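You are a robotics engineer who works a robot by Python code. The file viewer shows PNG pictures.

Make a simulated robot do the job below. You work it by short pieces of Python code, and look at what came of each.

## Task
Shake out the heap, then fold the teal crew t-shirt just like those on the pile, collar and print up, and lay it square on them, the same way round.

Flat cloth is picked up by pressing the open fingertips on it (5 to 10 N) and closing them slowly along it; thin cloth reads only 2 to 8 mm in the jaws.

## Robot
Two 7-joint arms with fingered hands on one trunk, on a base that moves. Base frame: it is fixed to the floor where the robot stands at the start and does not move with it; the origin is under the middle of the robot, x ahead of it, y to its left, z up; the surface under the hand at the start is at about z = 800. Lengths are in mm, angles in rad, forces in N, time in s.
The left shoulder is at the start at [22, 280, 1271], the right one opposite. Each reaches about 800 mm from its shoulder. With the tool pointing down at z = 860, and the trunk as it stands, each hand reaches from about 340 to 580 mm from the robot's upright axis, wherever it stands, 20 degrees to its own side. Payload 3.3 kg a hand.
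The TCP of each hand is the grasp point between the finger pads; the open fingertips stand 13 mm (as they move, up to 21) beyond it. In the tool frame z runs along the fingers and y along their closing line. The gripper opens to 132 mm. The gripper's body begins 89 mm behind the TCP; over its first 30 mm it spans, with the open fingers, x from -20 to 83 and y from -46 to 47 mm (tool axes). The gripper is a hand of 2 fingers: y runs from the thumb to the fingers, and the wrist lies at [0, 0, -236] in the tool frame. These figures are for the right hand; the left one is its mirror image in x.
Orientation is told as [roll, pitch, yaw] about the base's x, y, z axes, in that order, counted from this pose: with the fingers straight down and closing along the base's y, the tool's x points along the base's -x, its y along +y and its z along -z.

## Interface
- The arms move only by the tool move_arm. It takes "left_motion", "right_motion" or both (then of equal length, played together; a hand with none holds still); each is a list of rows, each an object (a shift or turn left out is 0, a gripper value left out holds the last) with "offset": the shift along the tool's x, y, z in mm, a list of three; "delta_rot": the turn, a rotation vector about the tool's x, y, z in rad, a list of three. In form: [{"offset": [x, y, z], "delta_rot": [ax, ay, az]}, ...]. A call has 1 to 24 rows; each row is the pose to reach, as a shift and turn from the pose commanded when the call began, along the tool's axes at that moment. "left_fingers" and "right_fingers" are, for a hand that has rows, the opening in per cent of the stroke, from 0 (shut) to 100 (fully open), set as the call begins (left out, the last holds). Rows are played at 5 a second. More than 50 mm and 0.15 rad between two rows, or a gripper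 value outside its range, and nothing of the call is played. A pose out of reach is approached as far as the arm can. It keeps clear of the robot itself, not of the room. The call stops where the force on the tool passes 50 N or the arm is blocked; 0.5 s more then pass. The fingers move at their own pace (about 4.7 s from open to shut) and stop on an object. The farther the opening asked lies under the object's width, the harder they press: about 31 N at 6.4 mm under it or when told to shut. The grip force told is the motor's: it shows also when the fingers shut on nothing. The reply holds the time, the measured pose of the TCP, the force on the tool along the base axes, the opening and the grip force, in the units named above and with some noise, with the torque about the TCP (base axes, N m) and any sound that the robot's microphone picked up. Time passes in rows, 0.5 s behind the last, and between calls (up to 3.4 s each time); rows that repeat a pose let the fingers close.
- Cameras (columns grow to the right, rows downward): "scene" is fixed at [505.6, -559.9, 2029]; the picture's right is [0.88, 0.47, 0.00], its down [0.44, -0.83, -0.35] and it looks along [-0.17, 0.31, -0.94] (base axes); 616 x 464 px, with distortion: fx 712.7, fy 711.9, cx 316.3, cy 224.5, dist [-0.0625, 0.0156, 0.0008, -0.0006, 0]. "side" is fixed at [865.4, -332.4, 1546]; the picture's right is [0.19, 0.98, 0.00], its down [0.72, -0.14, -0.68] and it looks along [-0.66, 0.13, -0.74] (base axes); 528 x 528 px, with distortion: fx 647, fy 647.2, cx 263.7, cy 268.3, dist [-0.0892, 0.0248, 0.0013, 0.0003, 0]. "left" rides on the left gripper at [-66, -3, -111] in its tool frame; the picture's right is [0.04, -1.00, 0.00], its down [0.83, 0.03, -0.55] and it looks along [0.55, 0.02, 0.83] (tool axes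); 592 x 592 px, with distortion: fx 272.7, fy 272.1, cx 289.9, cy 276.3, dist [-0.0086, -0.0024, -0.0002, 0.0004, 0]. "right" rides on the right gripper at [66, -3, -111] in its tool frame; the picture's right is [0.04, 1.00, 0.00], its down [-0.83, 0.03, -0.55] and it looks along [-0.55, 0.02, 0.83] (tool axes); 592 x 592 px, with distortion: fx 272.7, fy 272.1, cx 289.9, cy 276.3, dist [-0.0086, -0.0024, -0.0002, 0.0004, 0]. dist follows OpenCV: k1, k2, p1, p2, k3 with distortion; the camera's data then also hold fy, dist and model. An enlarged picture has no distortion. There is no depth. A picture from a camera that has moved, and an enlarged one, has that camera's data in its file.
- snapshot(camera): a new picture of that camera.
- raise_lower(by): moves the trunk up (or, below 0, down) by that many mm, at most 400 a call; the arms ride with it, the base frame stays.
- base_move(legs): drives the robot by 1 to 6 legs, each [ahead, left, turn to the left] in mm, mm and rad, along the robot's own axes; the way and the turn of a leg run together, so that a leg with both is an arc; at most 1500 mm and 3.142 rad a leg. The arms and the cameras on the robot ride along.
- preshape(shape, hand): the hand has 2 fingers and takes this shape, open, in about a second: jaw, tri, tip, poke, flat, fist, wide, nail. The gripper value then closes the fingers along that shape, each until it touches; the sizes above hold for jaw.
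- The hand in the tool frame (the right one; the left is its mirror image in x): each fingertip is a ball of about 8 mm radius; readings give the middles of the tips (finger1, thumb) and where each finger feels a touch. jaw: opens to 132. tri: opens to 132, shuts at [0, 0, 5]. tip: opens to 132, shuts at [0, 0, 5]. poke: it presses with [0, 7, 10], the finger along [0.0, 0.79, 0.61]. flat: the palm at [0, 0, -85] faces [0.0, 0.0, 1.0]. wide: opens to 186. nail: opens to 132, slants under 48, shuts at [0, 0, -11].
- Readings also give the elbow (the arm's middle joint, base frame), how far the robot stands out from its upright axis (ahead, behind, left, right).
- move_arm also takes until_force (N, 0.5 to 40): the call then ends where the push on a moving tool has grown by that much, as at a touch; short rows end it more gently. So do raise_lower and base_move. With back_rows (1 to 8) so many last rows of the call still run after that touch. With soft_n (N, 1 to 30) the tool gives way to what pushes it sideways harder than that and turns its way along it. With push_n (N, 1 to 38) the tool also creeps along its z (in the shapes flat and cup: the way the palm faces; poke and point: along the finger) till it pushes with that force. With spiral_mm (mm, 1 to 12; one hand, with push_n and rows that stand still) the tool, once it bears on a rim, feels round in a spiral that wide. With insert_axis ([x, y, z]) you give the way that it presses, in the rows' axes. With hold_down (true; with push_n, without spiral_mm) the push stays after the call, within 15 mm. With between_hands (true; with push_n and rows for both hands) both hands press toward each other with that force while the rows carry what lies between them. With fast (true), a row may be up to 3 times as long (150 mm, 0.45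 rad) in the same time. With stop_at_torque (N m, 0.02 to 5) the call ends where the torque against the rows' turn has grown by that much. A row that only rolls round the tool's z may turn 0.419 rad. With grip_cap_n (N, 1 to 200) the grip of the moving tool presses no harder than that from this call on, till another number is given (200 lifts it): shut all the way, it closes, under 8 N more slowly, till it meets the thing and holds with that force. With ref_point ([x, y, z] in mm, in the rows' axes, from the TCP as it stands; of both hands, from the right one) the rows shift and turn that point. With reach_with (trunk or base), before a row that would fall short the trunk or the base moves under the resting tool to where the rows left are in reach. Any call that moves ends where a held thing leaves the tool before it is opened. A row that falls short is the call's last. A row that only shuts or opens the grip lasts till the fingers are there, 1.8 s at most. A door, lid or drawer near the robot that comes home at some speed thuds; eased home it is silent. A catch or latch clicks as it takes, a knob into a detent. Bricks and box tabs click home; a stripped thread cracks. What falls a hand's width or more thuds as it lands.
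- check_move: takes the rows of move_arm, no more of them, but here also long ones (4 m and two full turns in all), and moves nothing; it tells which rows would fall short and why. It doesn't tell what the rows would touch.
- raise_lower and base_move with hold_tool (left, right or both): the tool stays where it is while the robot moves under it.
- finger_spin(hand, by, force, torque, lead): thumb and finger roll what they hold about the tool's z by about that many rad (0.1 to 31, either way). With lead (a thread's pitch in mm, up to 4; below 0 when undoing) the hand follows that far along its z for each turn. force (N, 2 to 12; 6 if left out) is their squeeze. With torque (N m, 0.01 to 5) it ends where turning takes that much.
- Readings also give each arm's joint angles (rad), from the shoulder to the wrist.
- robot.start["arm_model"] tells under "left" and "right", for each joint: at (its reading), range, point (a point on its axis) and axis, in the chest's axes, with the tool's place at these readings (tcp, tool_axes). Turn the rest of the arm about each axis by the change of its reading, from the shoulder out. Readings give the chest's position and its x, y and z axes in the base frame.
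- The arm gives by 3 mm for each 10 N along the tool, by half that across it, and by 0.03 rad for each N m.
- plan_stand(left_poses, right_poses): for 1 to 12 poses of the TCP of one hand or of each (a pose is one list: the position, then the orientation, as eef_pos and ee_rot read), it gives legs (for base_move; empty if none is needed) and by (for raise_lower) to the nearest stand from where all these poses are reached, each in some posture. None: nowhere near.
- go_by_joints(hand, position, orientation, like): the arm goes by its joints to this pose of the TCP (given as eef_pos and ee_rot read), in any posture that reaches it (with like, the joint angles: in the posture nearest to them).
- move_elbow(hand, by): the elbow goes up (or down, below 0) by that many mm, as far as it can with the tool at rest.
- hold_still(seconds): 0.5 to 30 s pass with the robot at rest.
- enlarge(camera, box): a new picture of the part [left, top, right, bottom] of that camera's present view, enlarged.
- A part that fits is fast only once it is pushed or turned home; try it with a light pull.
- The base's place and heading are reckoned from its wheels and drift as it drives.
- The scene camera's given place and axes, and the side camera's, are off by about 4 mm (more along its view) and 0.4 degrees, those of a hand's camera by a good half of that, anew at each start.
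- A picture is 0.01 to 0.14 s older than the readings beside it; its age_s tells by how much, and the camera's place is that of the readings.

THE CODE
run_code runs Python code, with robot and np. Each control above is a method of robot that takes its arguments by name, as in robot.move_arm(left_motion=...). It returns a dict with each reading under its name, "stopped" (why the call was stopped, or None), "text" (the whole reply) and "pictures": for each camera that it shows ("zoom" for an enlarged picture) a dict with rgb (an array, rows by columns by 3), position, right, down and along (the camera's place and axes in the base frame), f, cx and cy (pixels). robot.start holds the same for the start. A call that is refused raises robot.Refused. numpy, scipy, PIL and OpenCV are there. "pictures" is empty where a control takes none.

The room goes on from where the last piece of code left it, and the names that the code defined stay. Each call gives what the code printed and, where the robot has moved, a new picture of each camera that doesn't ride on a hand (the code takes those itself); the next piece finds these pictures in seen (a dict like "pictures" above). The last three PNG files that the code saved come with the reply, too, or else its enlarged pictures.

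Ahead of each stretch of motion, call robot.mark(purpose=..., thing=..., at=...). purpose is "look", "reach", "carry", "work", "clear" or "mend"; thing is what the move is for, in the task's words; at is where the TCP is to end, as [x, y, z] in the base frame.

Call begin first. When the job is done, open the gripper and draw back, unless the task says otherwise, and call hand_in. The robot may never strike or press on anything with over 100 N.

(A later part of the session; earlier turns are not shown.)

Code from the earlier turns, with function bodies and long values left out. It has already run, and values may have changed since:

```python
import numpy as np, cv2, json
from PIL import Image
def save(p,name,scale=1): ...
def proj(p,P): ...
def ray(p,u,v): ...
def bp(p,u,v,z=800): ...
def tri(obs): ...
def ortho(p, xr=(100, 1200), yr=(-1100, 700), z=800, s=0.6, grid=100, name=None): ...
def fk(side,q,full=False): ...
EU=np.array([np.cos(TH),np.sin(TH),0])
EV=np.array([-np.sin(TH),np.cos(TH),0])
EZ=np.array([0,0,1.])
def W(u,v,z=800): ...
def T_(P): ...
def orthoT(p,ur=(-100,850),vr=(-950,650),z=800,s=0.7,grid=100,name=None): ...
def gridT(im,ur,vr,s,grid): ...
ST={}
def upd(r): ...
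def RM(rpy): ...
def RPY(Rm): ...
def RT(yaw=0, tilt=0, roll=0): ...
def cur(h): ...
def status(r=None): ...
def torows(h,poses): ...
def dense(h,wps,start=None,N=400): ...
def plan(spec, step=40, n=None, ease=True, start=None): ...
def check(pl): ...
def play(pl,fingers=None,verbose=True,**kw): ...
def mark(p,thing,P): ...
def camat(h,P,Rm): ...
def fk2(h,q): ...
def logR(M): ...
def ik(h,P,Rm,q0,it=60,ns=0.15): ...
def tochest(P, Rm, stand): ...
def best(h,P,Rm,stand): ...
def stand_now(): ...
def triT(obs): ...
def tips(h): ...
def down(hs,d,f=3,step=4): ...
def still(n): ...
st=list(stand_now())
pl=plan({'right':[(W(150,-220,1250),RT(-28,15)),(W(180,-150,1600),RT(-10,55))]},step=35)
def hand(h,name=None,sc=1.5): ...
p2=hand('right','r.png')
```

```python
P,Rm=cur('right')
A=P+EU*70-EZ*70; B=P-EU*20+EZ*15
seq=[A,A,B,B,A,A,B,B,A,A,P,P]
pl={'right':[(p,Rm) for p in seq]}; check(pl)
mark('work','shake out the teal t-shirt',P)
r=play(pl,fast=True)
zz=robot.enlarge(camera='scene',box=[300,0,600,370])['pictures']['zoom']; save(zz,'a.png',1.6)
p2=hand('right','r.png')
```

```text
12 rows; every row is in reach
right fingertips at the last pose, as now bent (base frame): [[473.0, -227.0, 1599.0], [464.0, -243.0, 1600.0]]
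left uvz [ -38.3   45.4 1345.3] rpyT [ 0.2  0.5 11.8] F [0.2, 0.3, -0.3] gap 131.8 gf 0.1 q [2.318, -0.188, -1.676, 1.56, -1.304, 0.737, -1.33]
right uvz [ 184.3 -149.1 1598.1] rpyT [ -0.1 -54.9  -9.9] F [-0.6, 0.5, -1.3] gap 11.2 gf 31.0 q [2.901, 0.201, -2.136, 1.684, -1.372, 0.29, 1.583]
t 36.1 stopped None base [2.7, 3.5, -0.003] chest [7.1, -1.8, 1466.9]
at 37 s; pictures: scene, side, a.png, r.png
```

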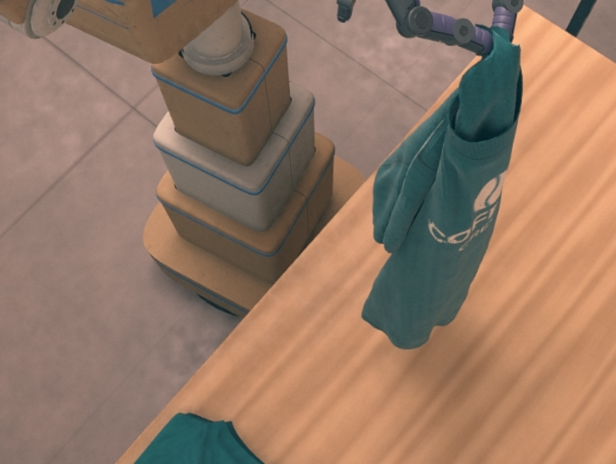

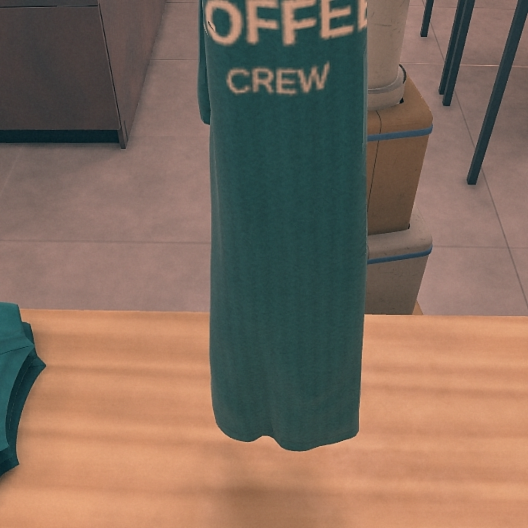

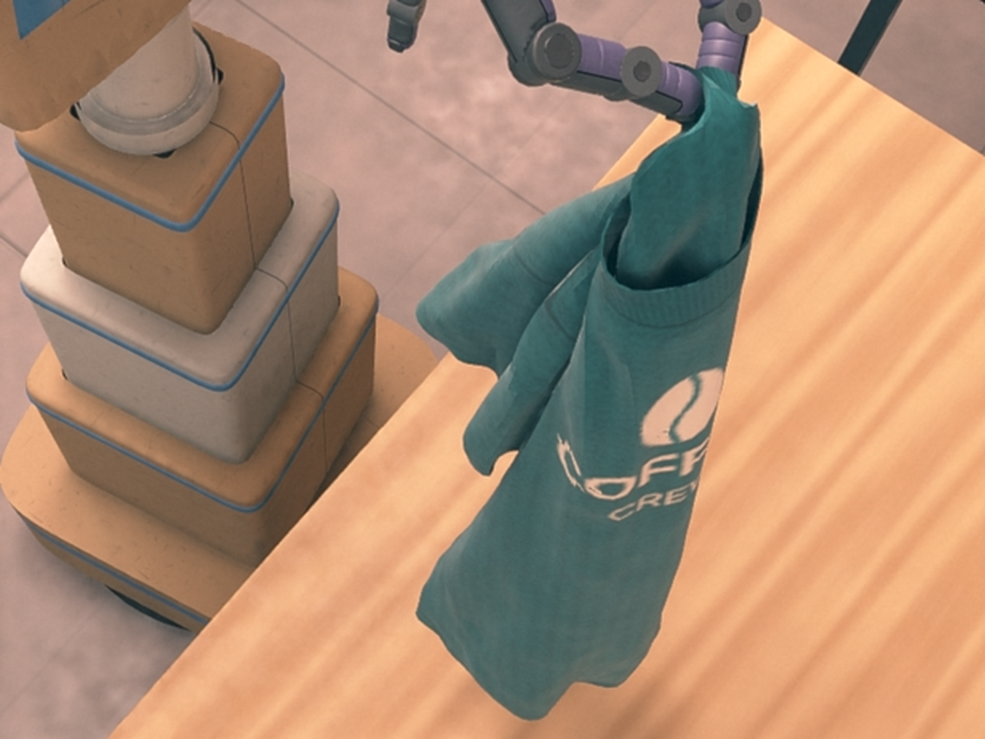

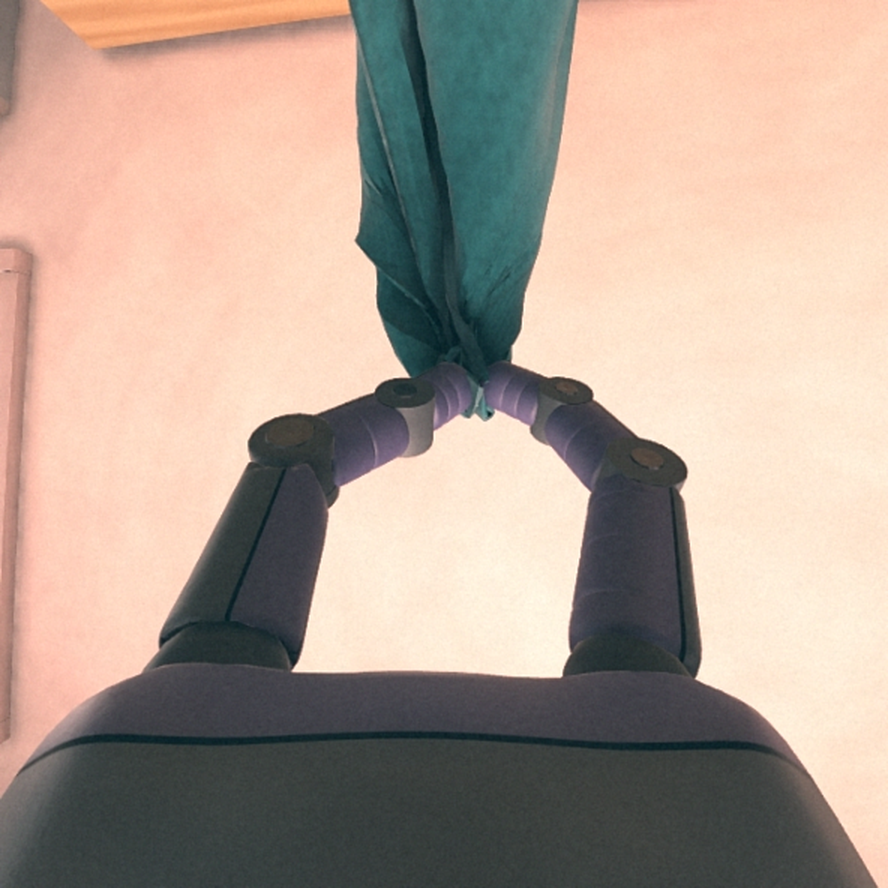

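```python
def pinchpt(h):
    P,Rm=cur(h); return P+Rm@np.mean(ST[h+'_fingertips'],0)
def onsphere(p,u,v,C,r):
    d=ray(p,u,v); o=p['position']-C; b=o@d; D=b*b-(o@o-r*r)
    return p['position']+d*(-b+np.sqrt(max(D,0)))
C=pinchpt('right'); print(T_(C))
for nm,uv,rr in [('L tip',(512,240),230),('R tip',(535,295),230),('L cuff',(417,312),420),('R cuff',(465,440),420),('logo',(685,405),280)]:
    print(nm,T_(onsphere(zz,uv[0]/1.6,uv[1]/1.6,C,rr)).round(0))
sc2=seen['scene']; sd2=seen['side']
print('hem',triT([(sc2,408,349),(sd2,298,451)]),triT([(sc2,362,314),(sd2,212,428)]))
print('C of crew',triT([(zz,622/1.6,514/1.6),(sd2,237,81)]))
for z in(150,250): print('base',z,[bp(sc2,*uv,z).round(0) for uv in[(237,298),(365,180),(143,243)]])
pl=plan({'right':[(W(250,-150,1595),RT(-35,60))],'left':[(W(70,70,1400),RT(-45,85))]}); check(pl)
print(best('left',W(70,70,1400),RT(-45,85),stand_now()))
```

```text
[ 188.53142914 -134.73970885 1597.11277023]
L tip [ 122. -112. 1378.]
R tip [ 150. -127. 1371.]
L cuff [  62. -102. 1198.]
R cuff [ 139. -147. 1180.]
logo [ 243. -105. 1324.]
hem (array([ 250. , -145.7,  839.2]), array([33.4, 33.4])) (array([ 178.6, -199.4,  822.6]), array([26.8, 26.8]))
C of crew (array([ 251.9, -176.3, 1337.5]), array([6., 6.]))
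base 150 [array([  85., -231.,  150.]), array([233., 245., 150.]), array([-227., -220.,  150.])]
base 250 [array([ 108., -249.,  250.]), array([248., 202., 250.]), array([-188., -238.,  250.])]
16 rows; left hand would fall short: row 15, 16 (row 15: joint 7 at its end (1 is at the shoulder); short by 4.0 mm and 0.052 rad; another posture of the arm reaches the last pose; with reach_with the robot looks for a place from which the rows are in reach)
left fingertips at the last pose, as now bent (base frame): [[457.0, 27.0, 1403.0], [333.0, -55.0, 1402.0]]
right fingertips at the last pose, as now bent (base frame): [[545.0, -248.0, 1596.0], [530.0, -258.0, 1598.0]]
(array([ 0.74484277,  0.4862088 , -0.67429497,  2.34975685, -0.70759836,
       -0.64397464,  2.90615592]), np.float64(3.71232942008907e-13), np.float64(0.09581408382431134), array([ 212.9507409 ,  402.98619068, -179.75191748]))
at 41 s; pictures: scene, side
```

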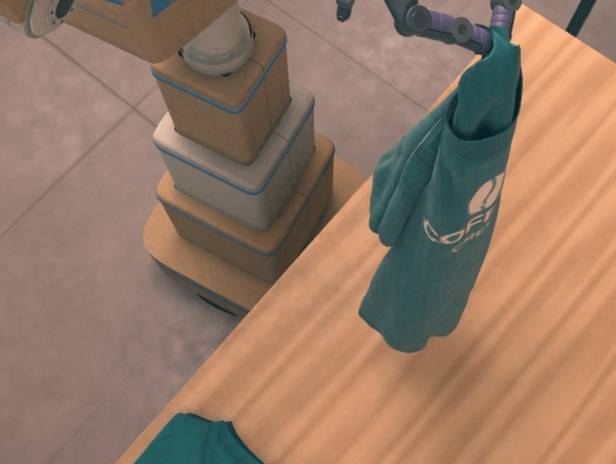

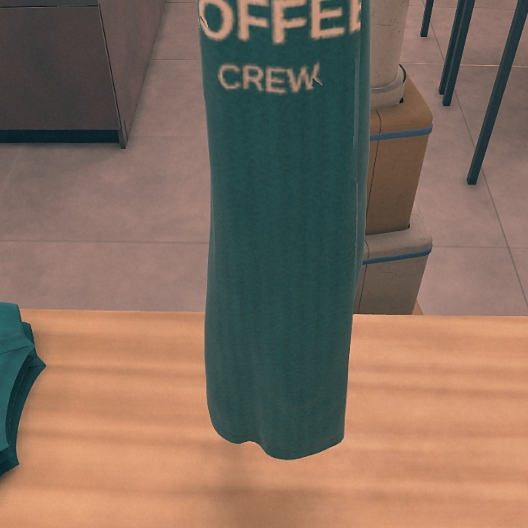

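```python
def tdir(Rm): return Rm[:,2]
for yaw,tilt in((-45,65),(-45,55),(-55,60),(-35,60)):
    Rm=RT(yaw,tilt); G=W(205,-90,1375)
    for back in(190,0):
        p,r_=tochest(G-tdir(Rm)*back,Rm,stand_now()); q,e,m,el=ik('left',p,r_,[1.2,0.4,-1.2,2,-0.9,-0.3,-2.5]); print(yaw,tilt,back,q.round(2),round(e,1),round(m,2),el.round(0))
Rm=RT(-45,60)
pl=plan({'right':[(W(250,-150,1595),RT(-35,60))]*2,'left':[(G-tdir(Rm)*190,Rm),(G,Rm)]}); check(pl);
```

```text
-45 65 190 [ 2.06  0.45 -1.58  2.13 -0.7  -0.33 -2.36] 0.0 0.38 [259. 384. 129.]
-45 65 0 [ 1.91 -0.1  -1.9   1.39 -0.31 -0.24 -2.55] 0.0 0.3 [290. 228.  88.]
-45 55 190 [ 2.26  0.31 -1.63  1.87 -0.77  0.01 -2.29] 0.0 0.64 [237. 345. 182.]
-45 55 0 [ 1.98 -0.19 -1.86  1.21 -0.52 -0.   -2.5 ] 0.0 0.21 [277. 201. 105.]
-55 60 190 [ 2.17  0.47 -1.76  1.86 -0.49  0.1  -2.58] 0.0 0.42 [244. 389. 149.]
-55 60 0 [ 1.96 -0.12 -2.    1.23 -0.23  0.11 -2.6 ] 0.0 0.28 [285. 223.  98.]
-35 60 190 [ 2.33  0.2  -1.62  2.08 -0.89 -0.29 -1.89] 0.0 0.44 [227. 313. 201.]
-35 60 0 [ 1.91 -0.2  -1.74  1.32 -0.65 -0.34 -2.42] 0.0 0.2 [282. 199.  89.]
19 rows; every row is in reach
left fingertips at the last pose, as now bent (base frame): [[557.0, -157.0, 1377.0], [432.0, -239.0, 1376.0]]
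right fingertips at the last pose, as now bent (base frame): [[545.0, -248.0, 1596.0], [530.0, -258.0, 1598.0]]
at 42 s; pictures: scene, side
```

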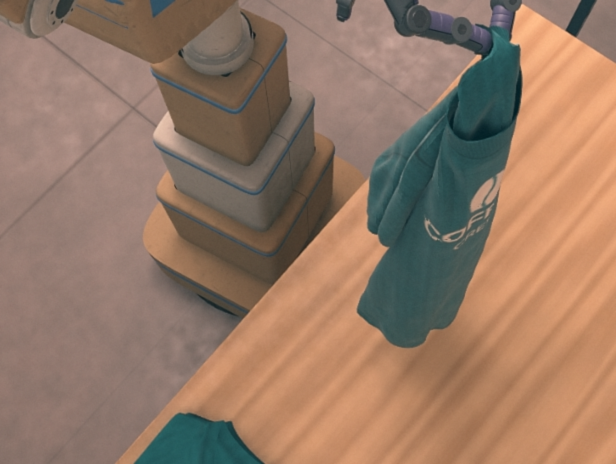

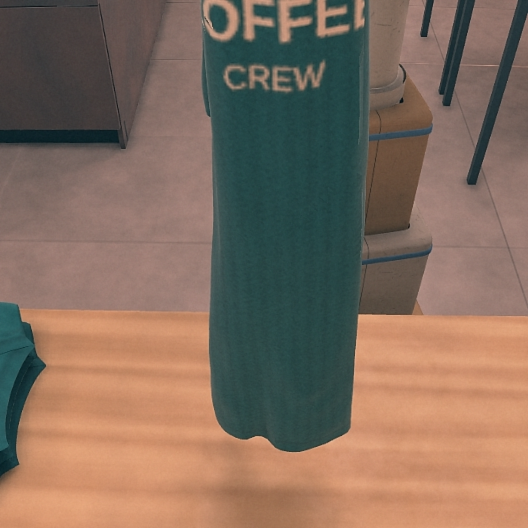

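```python
Rm=RT(-45,62); G=W(205,-90,1375)
pl=plan({'right':[(W(250,-150,1595),RT(-35,60))],'left':[(G-tdir(Rm)*170,Rm)]},step=25)
mark('reach','left shoulder of the hanging teal t-shirt',G)
r=play(pl,fingers={'left':70})
pl1=hand('left','l.png'); pr1=hand('right','r.png')
zz=robot.enlarge(camera='scene',box=[330,0,616,400])['pictures']['zoom']; save(zz,'a.png',1.6)
```

```text
left uvz [  91.    16.  1457.8] rpyT [  0.3 -62.3 -45.3] F [-0.5, 0.8, 0.5] gap 90.2 gf 0.0 q [2.197, 0.361, -1.702, 2.051, -0.616, -0.251, -2.293]
right uvz [ 244.5 -151.  1598.3] rpyT [  0.6 -60.5 -35.2] F [0.2, 0.1, -1.1] gap 10.9 gf 31.0 q [2.642, -0.269, -2.508, 1.035, -1.475, 0.417, 1.592]
t 47.1 stopped None base [2.6, 3.5, -0.003] chest [5.0, 0.3, 1466.8]
at 48 s; pictures: scene, side, l.png, r.png, a.png
```

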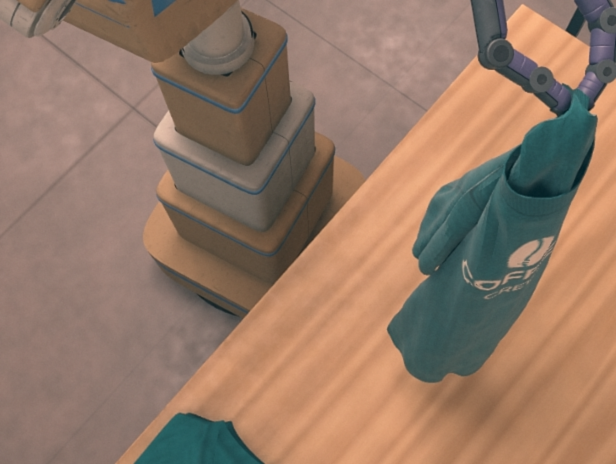

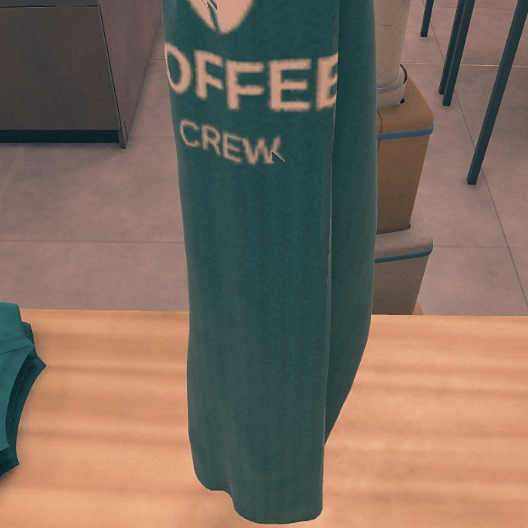

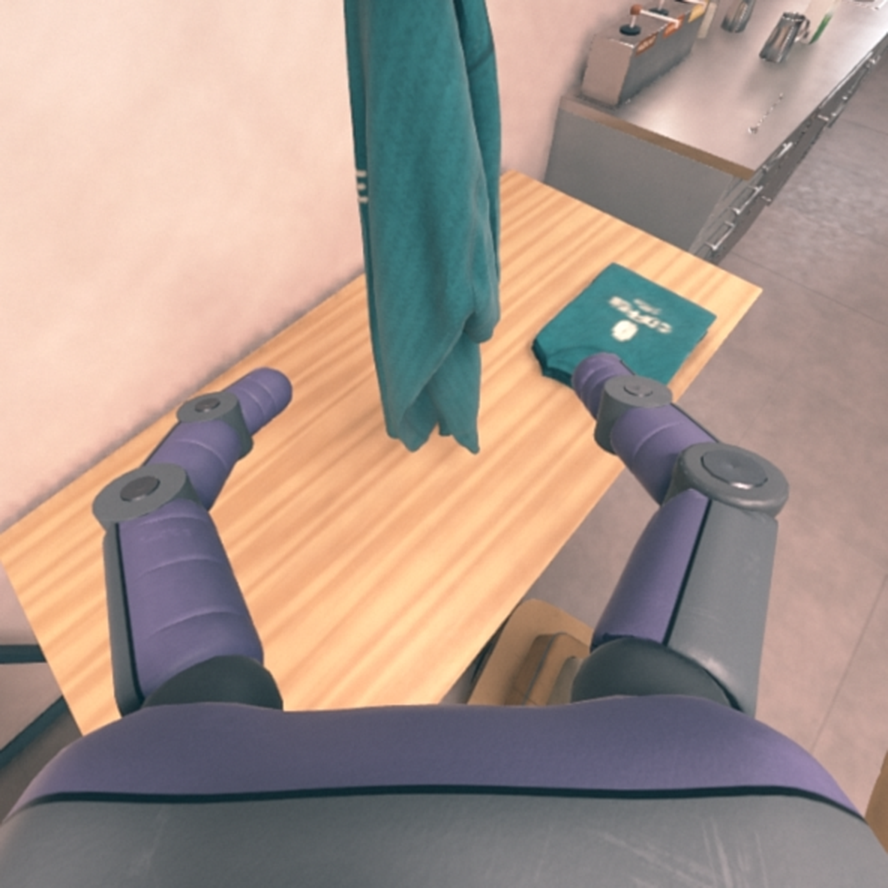

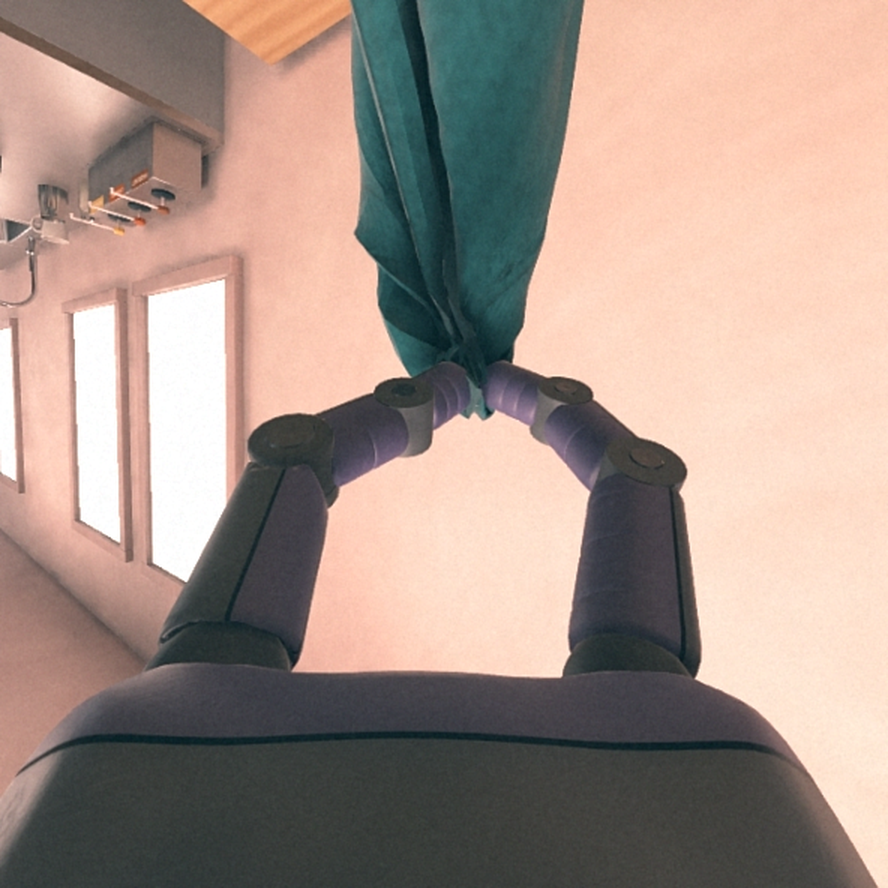

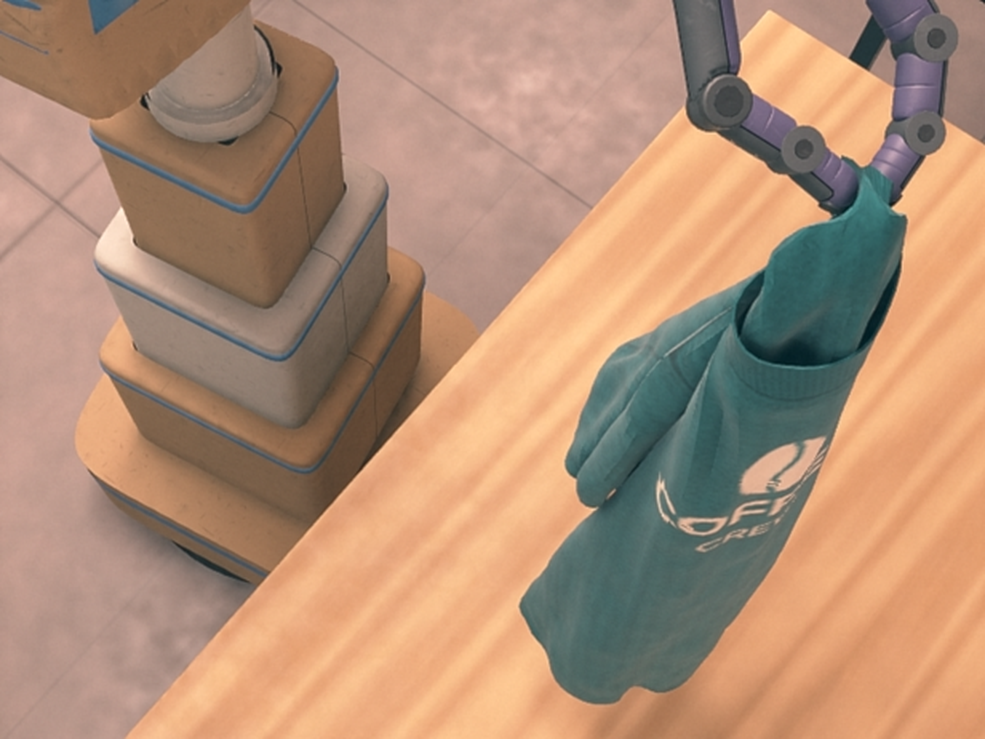

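```python
upd(robot.hold_still(seconds=2))
zl=robot.enlarge(camera='left',box=[170,0,410,240])['pictures']['zoom']; save(zl,'l.png',1.6)
zz=robot.enlarge(camera='scene',box=[400,120,560,290])['pictures']['zoom']; save(zz,'a.png',1.6)
zr=robot.enlarge(camera='right',box=[190,0,430,240])['pictures']['zoom']; save(zr,'r.png',1.6)
```

```text
at 50 s; pictures: scene, side, l.png, a.png, r.png
```

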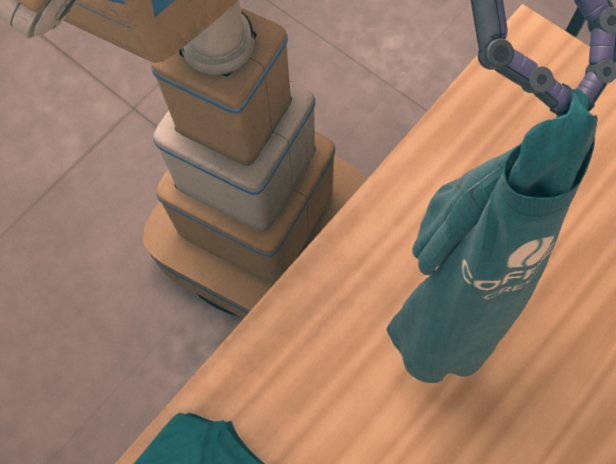

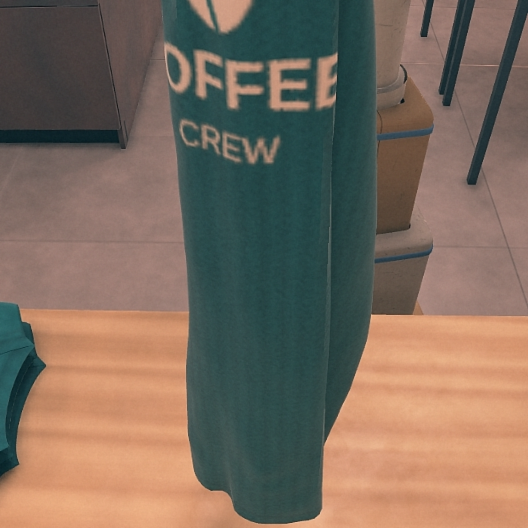

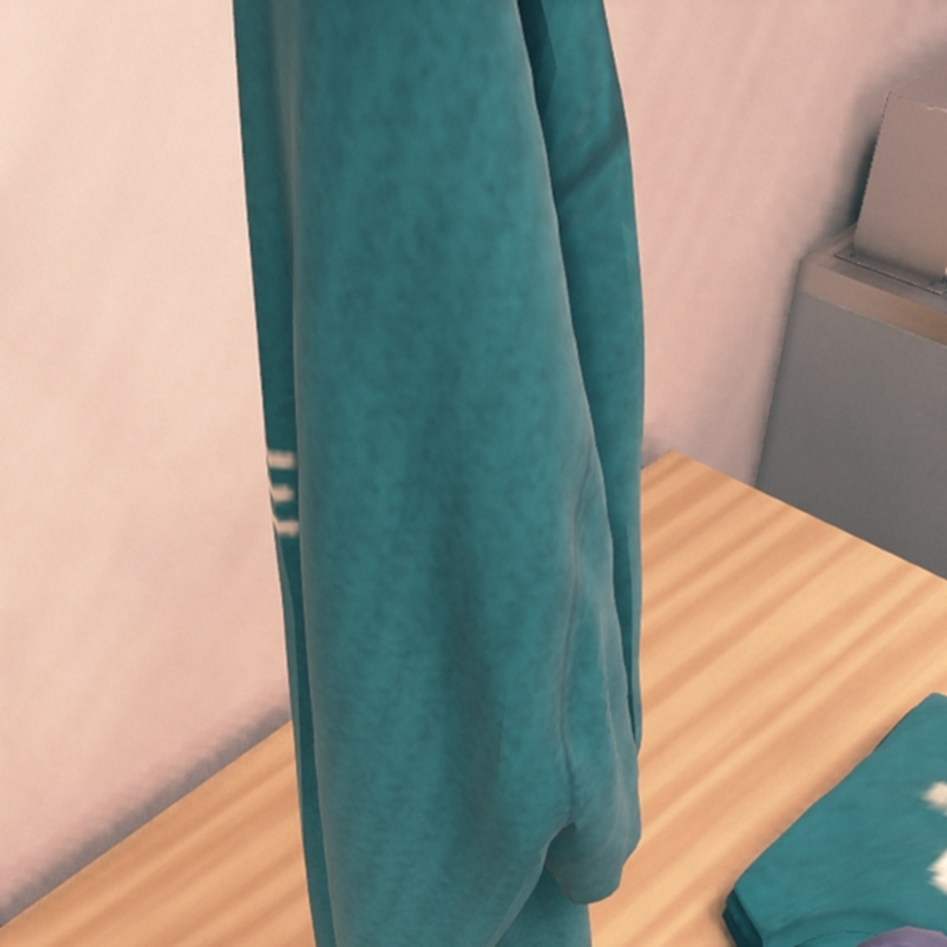

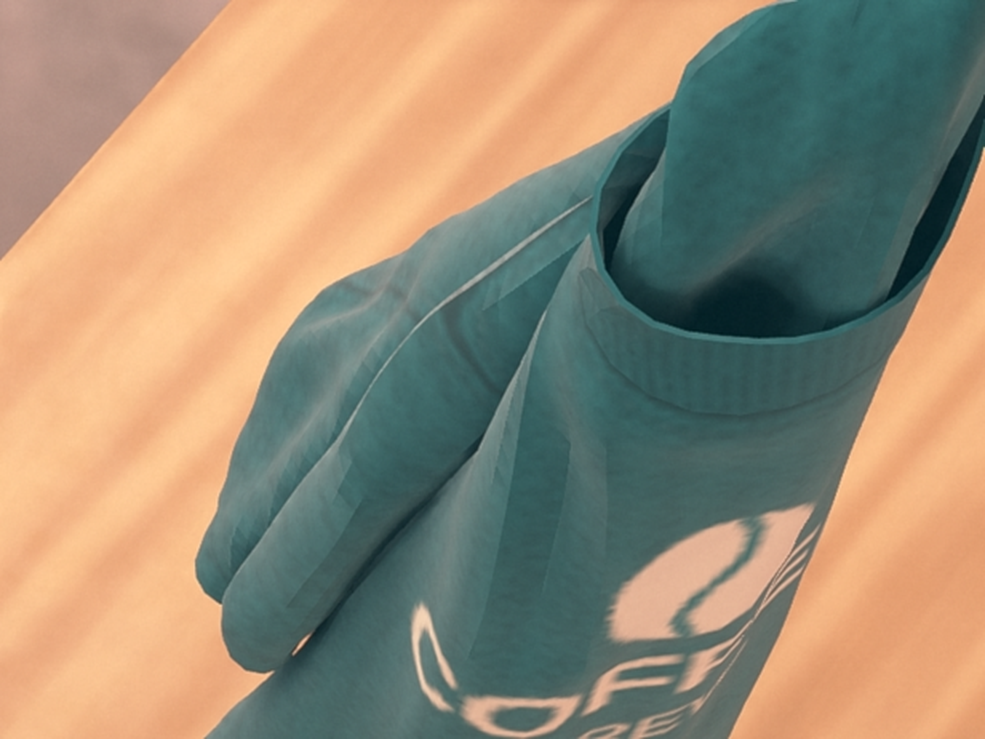

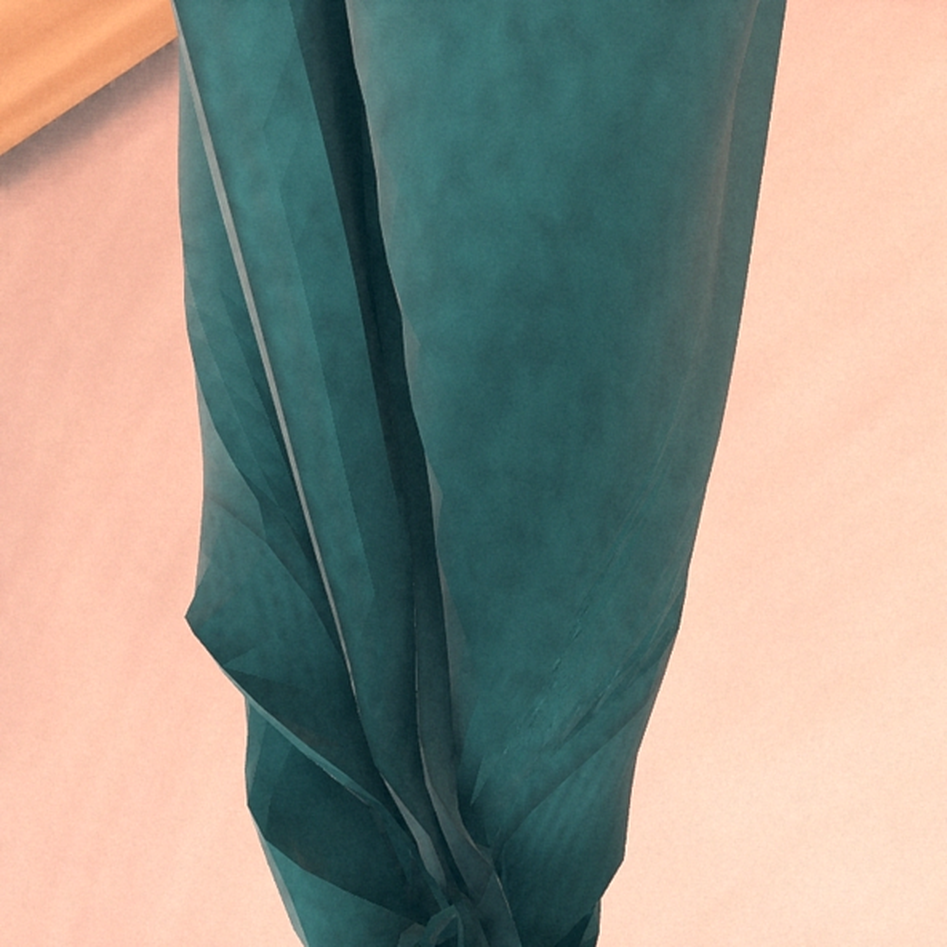

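```python
C=pinchpt('right'); print(T_(C))
k=1.6
X,res=tri([(zz,425/k,318/k),(zl,627/k,130/k)]); print('R tip',T_(X).round(0),res,np.linalg.norm(X-C))
X,res=tri([(zz,325/k,290/k),(zl,588/k,430/k)]); print('L armhole',T_(X).round(0),res,np.linalg.norm(X-C))
X,res=tri([(zz,205/k,585/k),(zl,600/k,900/k)]); print('L cuff',T_(X).round(0),res,np.linalg.norm(X-C))
for rr in (200,230,260,290): print(rr,'Ltip?',T_(onsphere(zz,385/k,290/k,C,rr)).round(0),(proj(zl,onsphere(zz,385/k,290/k,C,rr))*k).round(0),'Larm',(proj(zl,onsphere(zz,325/k,290/k,C,rr))*k).round(0))
def boost(p,name,sc=1.6,lo=1,hi=99):
    g=p['rgb'].astype(float); m=(g[...,1]>g[...,0]+15); y=g[...,1]
    a,b=np.percentile(y[m],[lo,hi]); o=np.clip((y-a)/(b-a),0,1)*255
    o=cv2.GaussianBlur(o,(0,0),0.8); im=np.where(m[...,None],o[...,None].repeat(3,2),g).astype(np.uint8)
    im=cv2.resize(im,None,fx=sc,fy=sc,interpolation=cv2.INTER_CUBIC); Image.fromarray(im).save(name)
boost(zz,'a.png'); boost(zl,'l.png')
```

```text
[ 255.13356526 -139.34959842 1596.96184912]
R tip [ 230. -178. 1461.] [np.float64(0.4076975059342256), np.float64(0.4076975059344738)] 143.39040246280888
L armhole [ 210. -158. 1410.] [np.float64(8.039122314921245), np.float64(8.039122314921148)] 193.38753718200195
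L cuff [ 206. -168. 1217.] [np.float64(1.117241599900637), np.float64(1.1172415999007026)] 383.6244982865765
200 Ltip? [ 213. -151. 1402.] [590. 476.] Larm [646. 461.]
230 Ltip? [ 209. -136. 1372.] [560. 611.] Larm [613. 601.]
260 Ltip? [ 206. -122. 1342.] [534. 725.] Larm [585. 719.]
290 Ltip? [ 202. -109. 1313.] [512. 824.] Larm [561. 820.]
at 50 s; pictures: a.png, l.png
```

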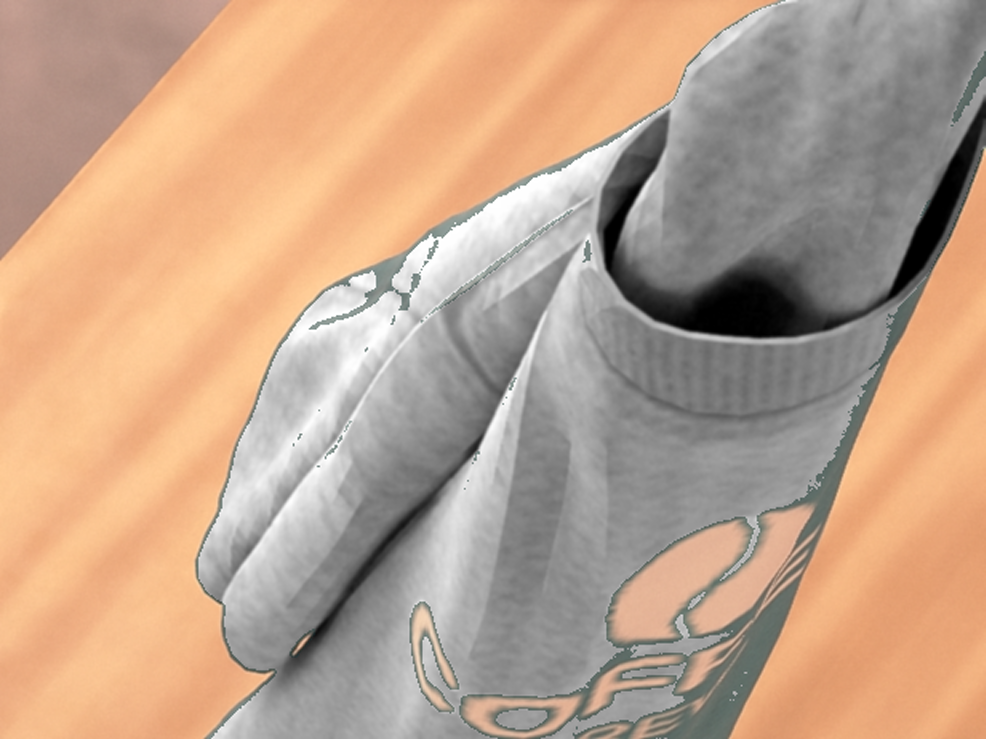

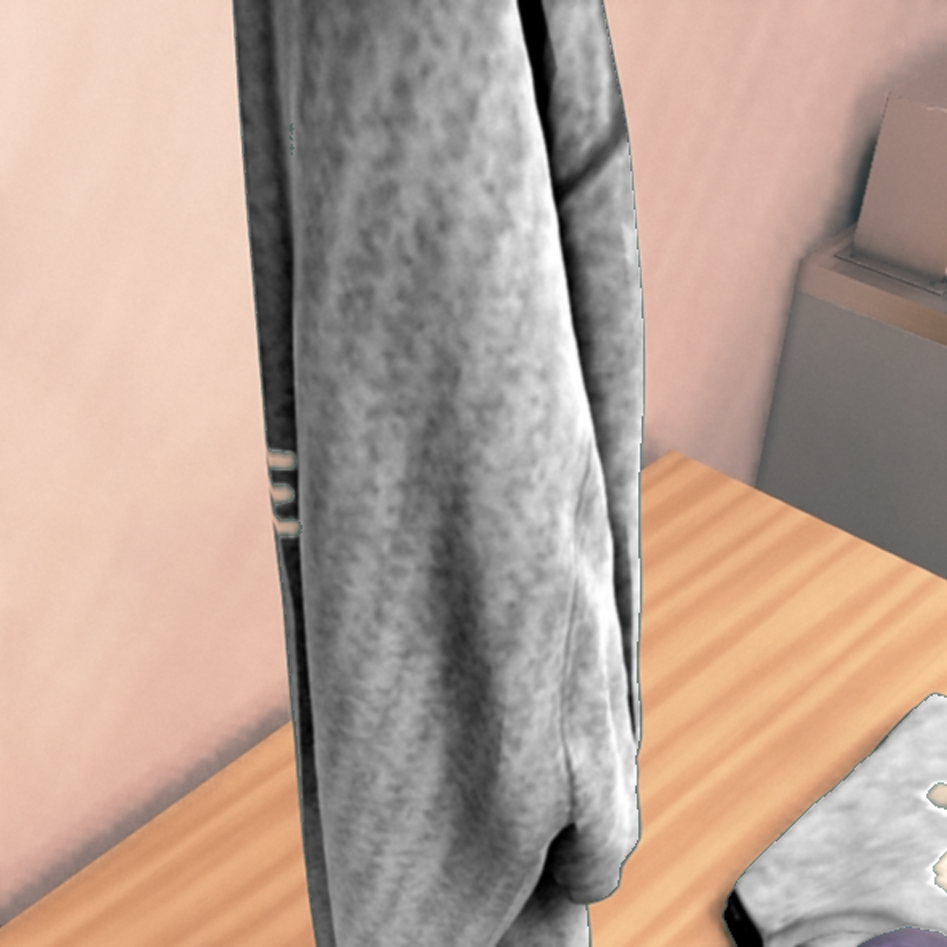

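```python
def RZ(az,tilt,yaz):
    # tool z tilted from straight down by tilt toward azimuth az; closing axis y has azimuth yaz (table frame, degrees)
    a,t,b=np.radians([az,tilt,yaz]); z=np.sin(t)*(np.cos(a)*EU+np.sin(a)*EV)-np.cos(t)*EZ
    hy=np.cos(b)*EU+np.sin(b)*EV; y=hy-EZ*(hy@z)/z[2]; y/=np.linalg.norm(y)
    return np.stack([np.cross(y,z),y,z],1)
def iknow(h,P,Rm,q0=None,st=None):
    p,r_=tochest(P,Rm,st or stand_now()); return ik(h,p,r_,ST[h+'_joint angles'] if q0 is None else q0)
for pos in((210,-110,1550),(190,-130,1550),(230,-130,1550)):
  for az,tilt in((0,30),(0,45),(20,45),(-20,45),(20,30)):
    q,e,m,el=iknow('right',W(*pos),RZ(az,tilt,-15)); print(pos,az,tilt,q.round(2),round(e,1),round(m,2))
```

```text
(210, -110, 1550) 0 30 [ 2.64  0.04 -2.28  1.04 -1.38  0.75  2.82] 0.0 0.08
(210, -110, 1550) 0 45 [ 2.48  0.31 -1.7   1.43 -1.47  0.08  3.  ] 99.5 0.0
(210, -110, 1550) 20 45 [ 2.51  0.52 -1.74  1.59 -1.39  0.19  3.  ] 0.0 0.0
(210, -110, 1550) -20 45 [ 2.62 -0.03 -2.13  1.21 -1.47  0.37  3.  ] 40.4 0.0
(210, -110, 1550) 20 30 [ 2.62  0.22 -2.14  1.13 -1.34  0.7   2.84] 0.0 0.12
(190, -130, 1550) 0 30 [ 2.7   0.15 -2.22  1.23 -1.39  0.69  2.89] 0.0 0.07
(190, -130, 1550) 0 45 [ 2.48  0.41 -1.58  1.52 -1.47  0.06  3.  ] 159.9 0.0
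(190, -130, 1550) 20 45 [ 2.51  0.6  -1.66  1.67 -1.47  0.19  3.  ] 5.3 0.0
(190, -130, 1550) -20 45 [ 2.61  0.11 -1.93  1.33 -1.47  0.23  3.  ] 137.3 0.0
(190, -130, 1550) 20 30 [ 2.67  0.33 -2.1   1.29 -1.36  0.66  2.89] 0.0 0.11
(230, -130, 1550) 0 30 [ 2.6   0.05 -2.35  0.96 -1.37  0.77  2.73] 0.0 0.1
(230, -130, 1550) 0 45 [ 2.59  0.32 -1.96  1.45 -1.41  0.21  3.  ] 0.0 0.0
(230, -130, 1550) 20 45 [ 2.55  0.55 -1.86  1.54 -1.3   0.23  2.93] 0.0 0.07
(230, -130, 1550) -20 45 [ 2.63 -0.   -2.23  1.21 -1.45  0.4   2.98] 0.0 0.02
(230, -130, 1550) 20 30 [ 2.59  0.22 -2.22  1.03 -1.32  0.74  2.74] 0.0 0.14
at 50 s; pictures: none, as the robot has not moved
```

```python
Rl=RT(-25,62); G=W(209,-73,1370)
pl=plan({'right':[(W(222,-112,1578),RZ(18,36,-15))],'left':[(G-tdir(Rl)*135,Rl)]},step=22); rr=check(pl)
```

```text
25 rows; right hand would fall short: row 4, 5, 6, 7, 8, 9, 10, 11, 12, 13, 14 (row 4: joint 3, 5 at its end (1 is at the shoulder); short by 3.0 mm and 0.07 rad; another posture of the arm reaches the last pose; with reach_with the robot looks for a place from which the rows are in reach)
left fingertips at the last pose, as now bent (base frame): [[447.0, -68.0, 1432.0], [382.0, -155.0, 1432.0]]
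right fingertips at the last pose, as now bent (base frame): [[532.0, -229.0, 1588.0], [516.0, -222.0, 1581.0]]
at 50 s; pictures: scene, side
```

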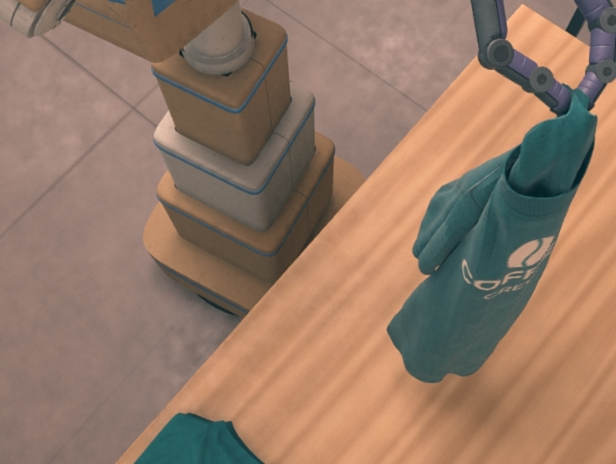

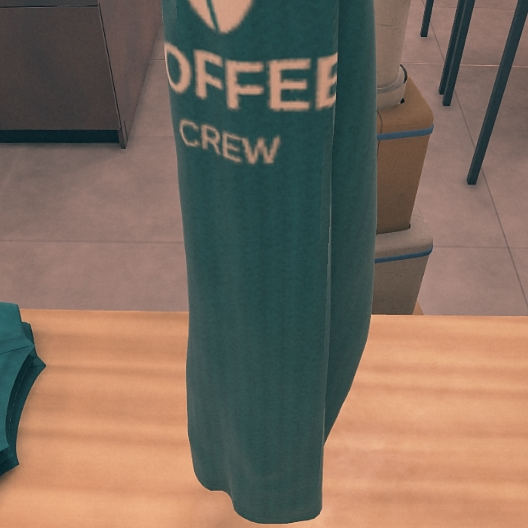

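```python
Pl,Rl0=cur('left')
for mid in [(W(228,-135,1585),RZ(5,52,35)),(W(220,-140,1580),RZ(10,50,30)),(W(225,-135,1580),RZ(15,48,30))]:
    pl=plan({'right':[mid,(W(222,-112,1578),RZ(18,36,-15))],'left':[(G-tdir(Rl)*135,Rl)]},step=24); rr=check(pl)
    if 'every row is in reach' in rr['text']:
        r=play(pl); upd(robot.hold_still(seconds=1.5))
        pl2=hand('left','l.png')
        zz=robot.enlarge(camera='scene',box=[380,20,600,300])['pictures']['zoom']; save(zz,'a.png',1.6)
        zl2=robot.enlarge(camera='left',box=[150,0,430,280])['pictures']['zoom']; save(zl2,'b.png',1.6)
        break
```

```text
26 rows; every row is in reach
left fingertips at the last pose, as now bent (base frame): [[447.0, -68.0, 1432.0], [382.0, -155.0, 1432.0]]
right fingertips at the last pose, as now bent (base frame): [[532.0, -229.0, 1588.0], [516.0, -222.0, 1581.0]]
left uvz [ 101.7  -22.2 1433. ] rpyT [ -0.6 -62.  -24.6] F [-0.4, 0.3, 0.6] gap 90.2 gf 0.2 q [2.321, -0.059, -1.705, 1.955, -0.99, -0.464, -1.653]
right uvz [ 222.4 -111.8 1578.3] rpyT [ 32.9  15.7 -95.1] F [0.2, 0.2, -1.2] gap 9.0 gf 30.9 q [2.63, 0.239, -2.044, 1.103, -1.393, 0.574, 2.789]
t 57.2 stopped None base [2.6, 3.5, -0.003] chest [4.9, -1.2, 1467.1]
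at 59 s; pictures: scene, side, l.png, a.png, b.png
```

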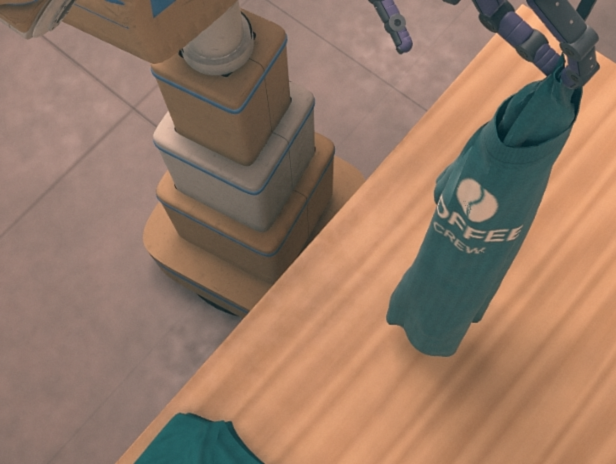

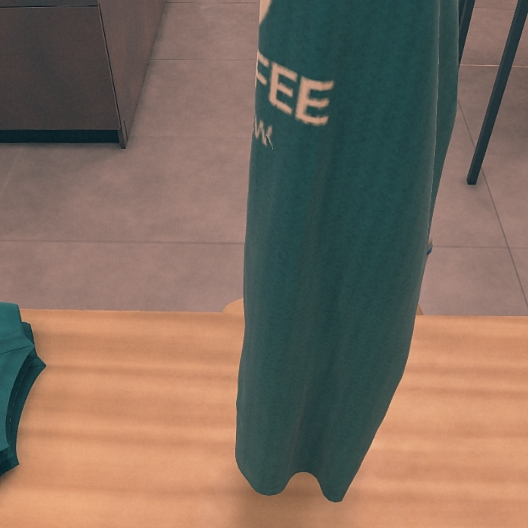

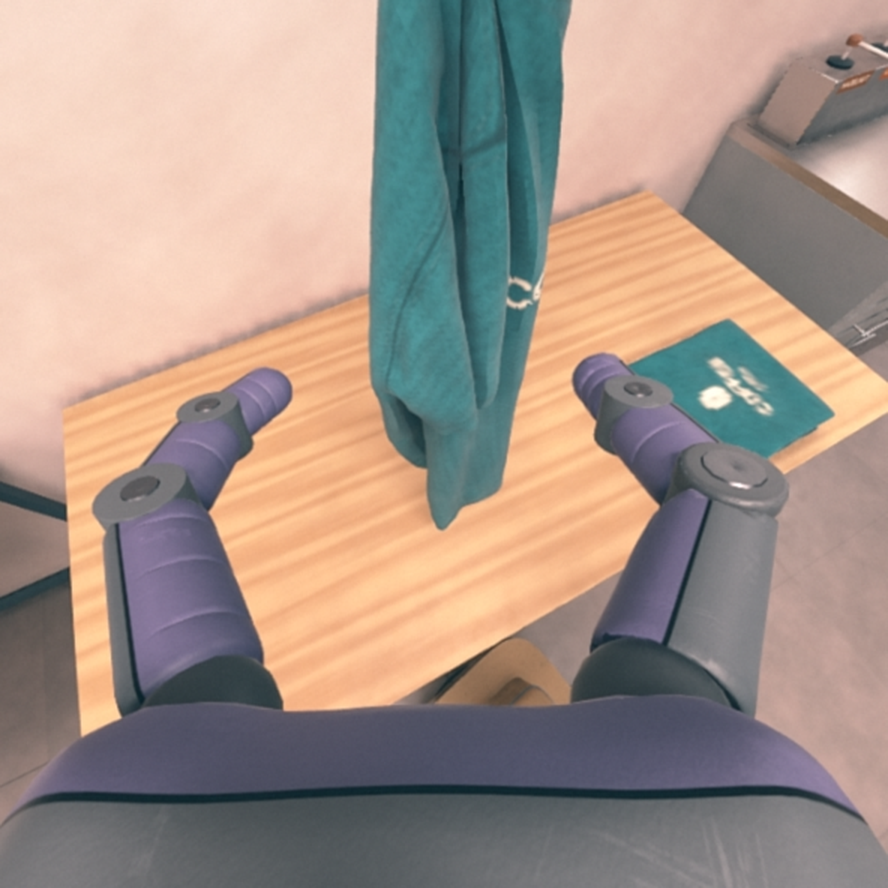

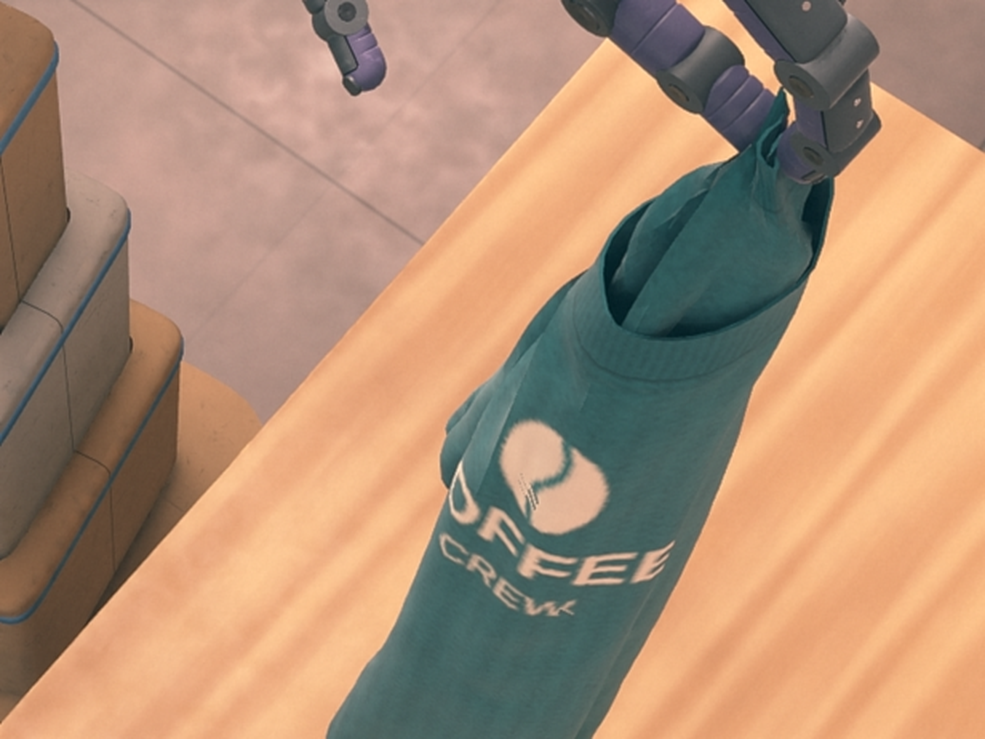

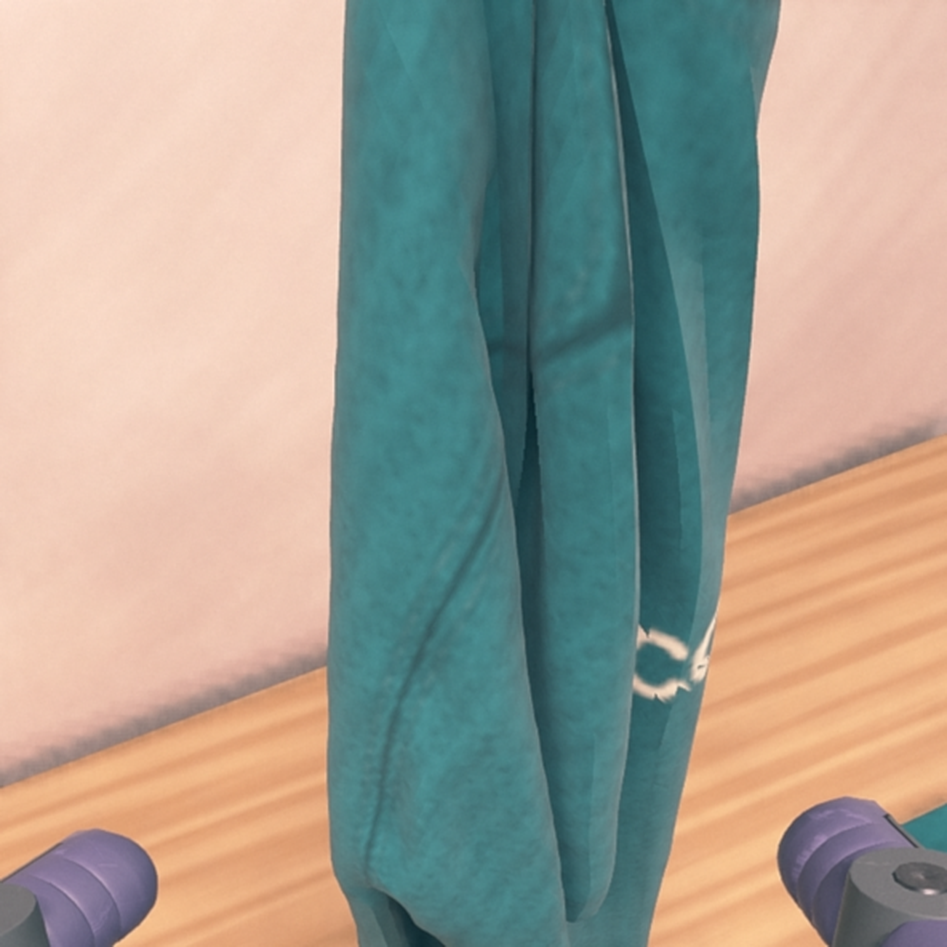

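```python
C=pinchpt('right'); print(T_(C), T_(zl2['position']))
for z in (1410,1390,1370): X=bp(zl2,505/k,470/k,z); print('L',T_(X).round(0),np.linalg.norm(X-C).round(0), proj(seen['side'],X).round(0))
for z in (1455,1444,1430): X=bp(zl2,632/k,320/k,z); print('R',T_(X).round(0),np.linalg.norm(X-C).round(0))
G=bp(zl2,505/k,470/k,1392); Rl=RT(-5,62)
pl=plan({'left':[(G-tdir(Rl)*75,Rl)]},step=20); rr=check(pl)
check(plan({'left':[(G-tdir(Rl)*75,Rl),(G+tdir(Rl)*25,Rl)]}));
```

```text
[ 236.61880384 -115.53546885 1584.24025565] [  39.92374894    3.84889059 1542.9       ]
L [ 212.  -84. 1410.] 179.0 [390. -62.]
L [ 238.  -97. 1390.] 195.0 [368.  -8.]
L [ 264. -111. 1370.] 216.0 [345.  47.]
R [ 180.  -92. 1455.] 143.0
R [ 197. -104. 1444.] 146.0
R [ 219. -119. 1430.] 155.0
7 rows; left hand would fall short: row 3, 4, 5, 6, 7 (row 3: the arm would meet the robot's body; short by 12.0 mm and 0.052 rad; no clear posture reaches the last pose from here; it does with the base 0.0 mm ahead and -100.0 to the left; it does with the tool turned by [-0.227, 0.07, -0.471] rad about the base axes; with reach_with the robot looks for a place from which the rows are in reach)
left fingertips at the last pose, as now bent (base frame): [[485.0, -137.0, 1425.0], [454.0, -242.0, 1425.0]]
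7 rows; left hand would fall short: row 2, 3, 4, 5, 6, 7 (row 2: the arm would meet the robot's body; short by 21.0 mm and 0.07 rad; no clear posture reaches the last pose from here; it does with the base 0.0 mm ahead and -200.0 to the left; it does with the tool turned by [-0.227, 0.07, -0.471] rad about the base axes; with reach_with the robot looks for a place from which the rows are in reach)
left fingertips at the last pose, as now bent (base frame): [[570.0, -162.0, 1378.0], [539.0, -267.0, 1378.0]]
at 59 s; pictures: scene, side
```

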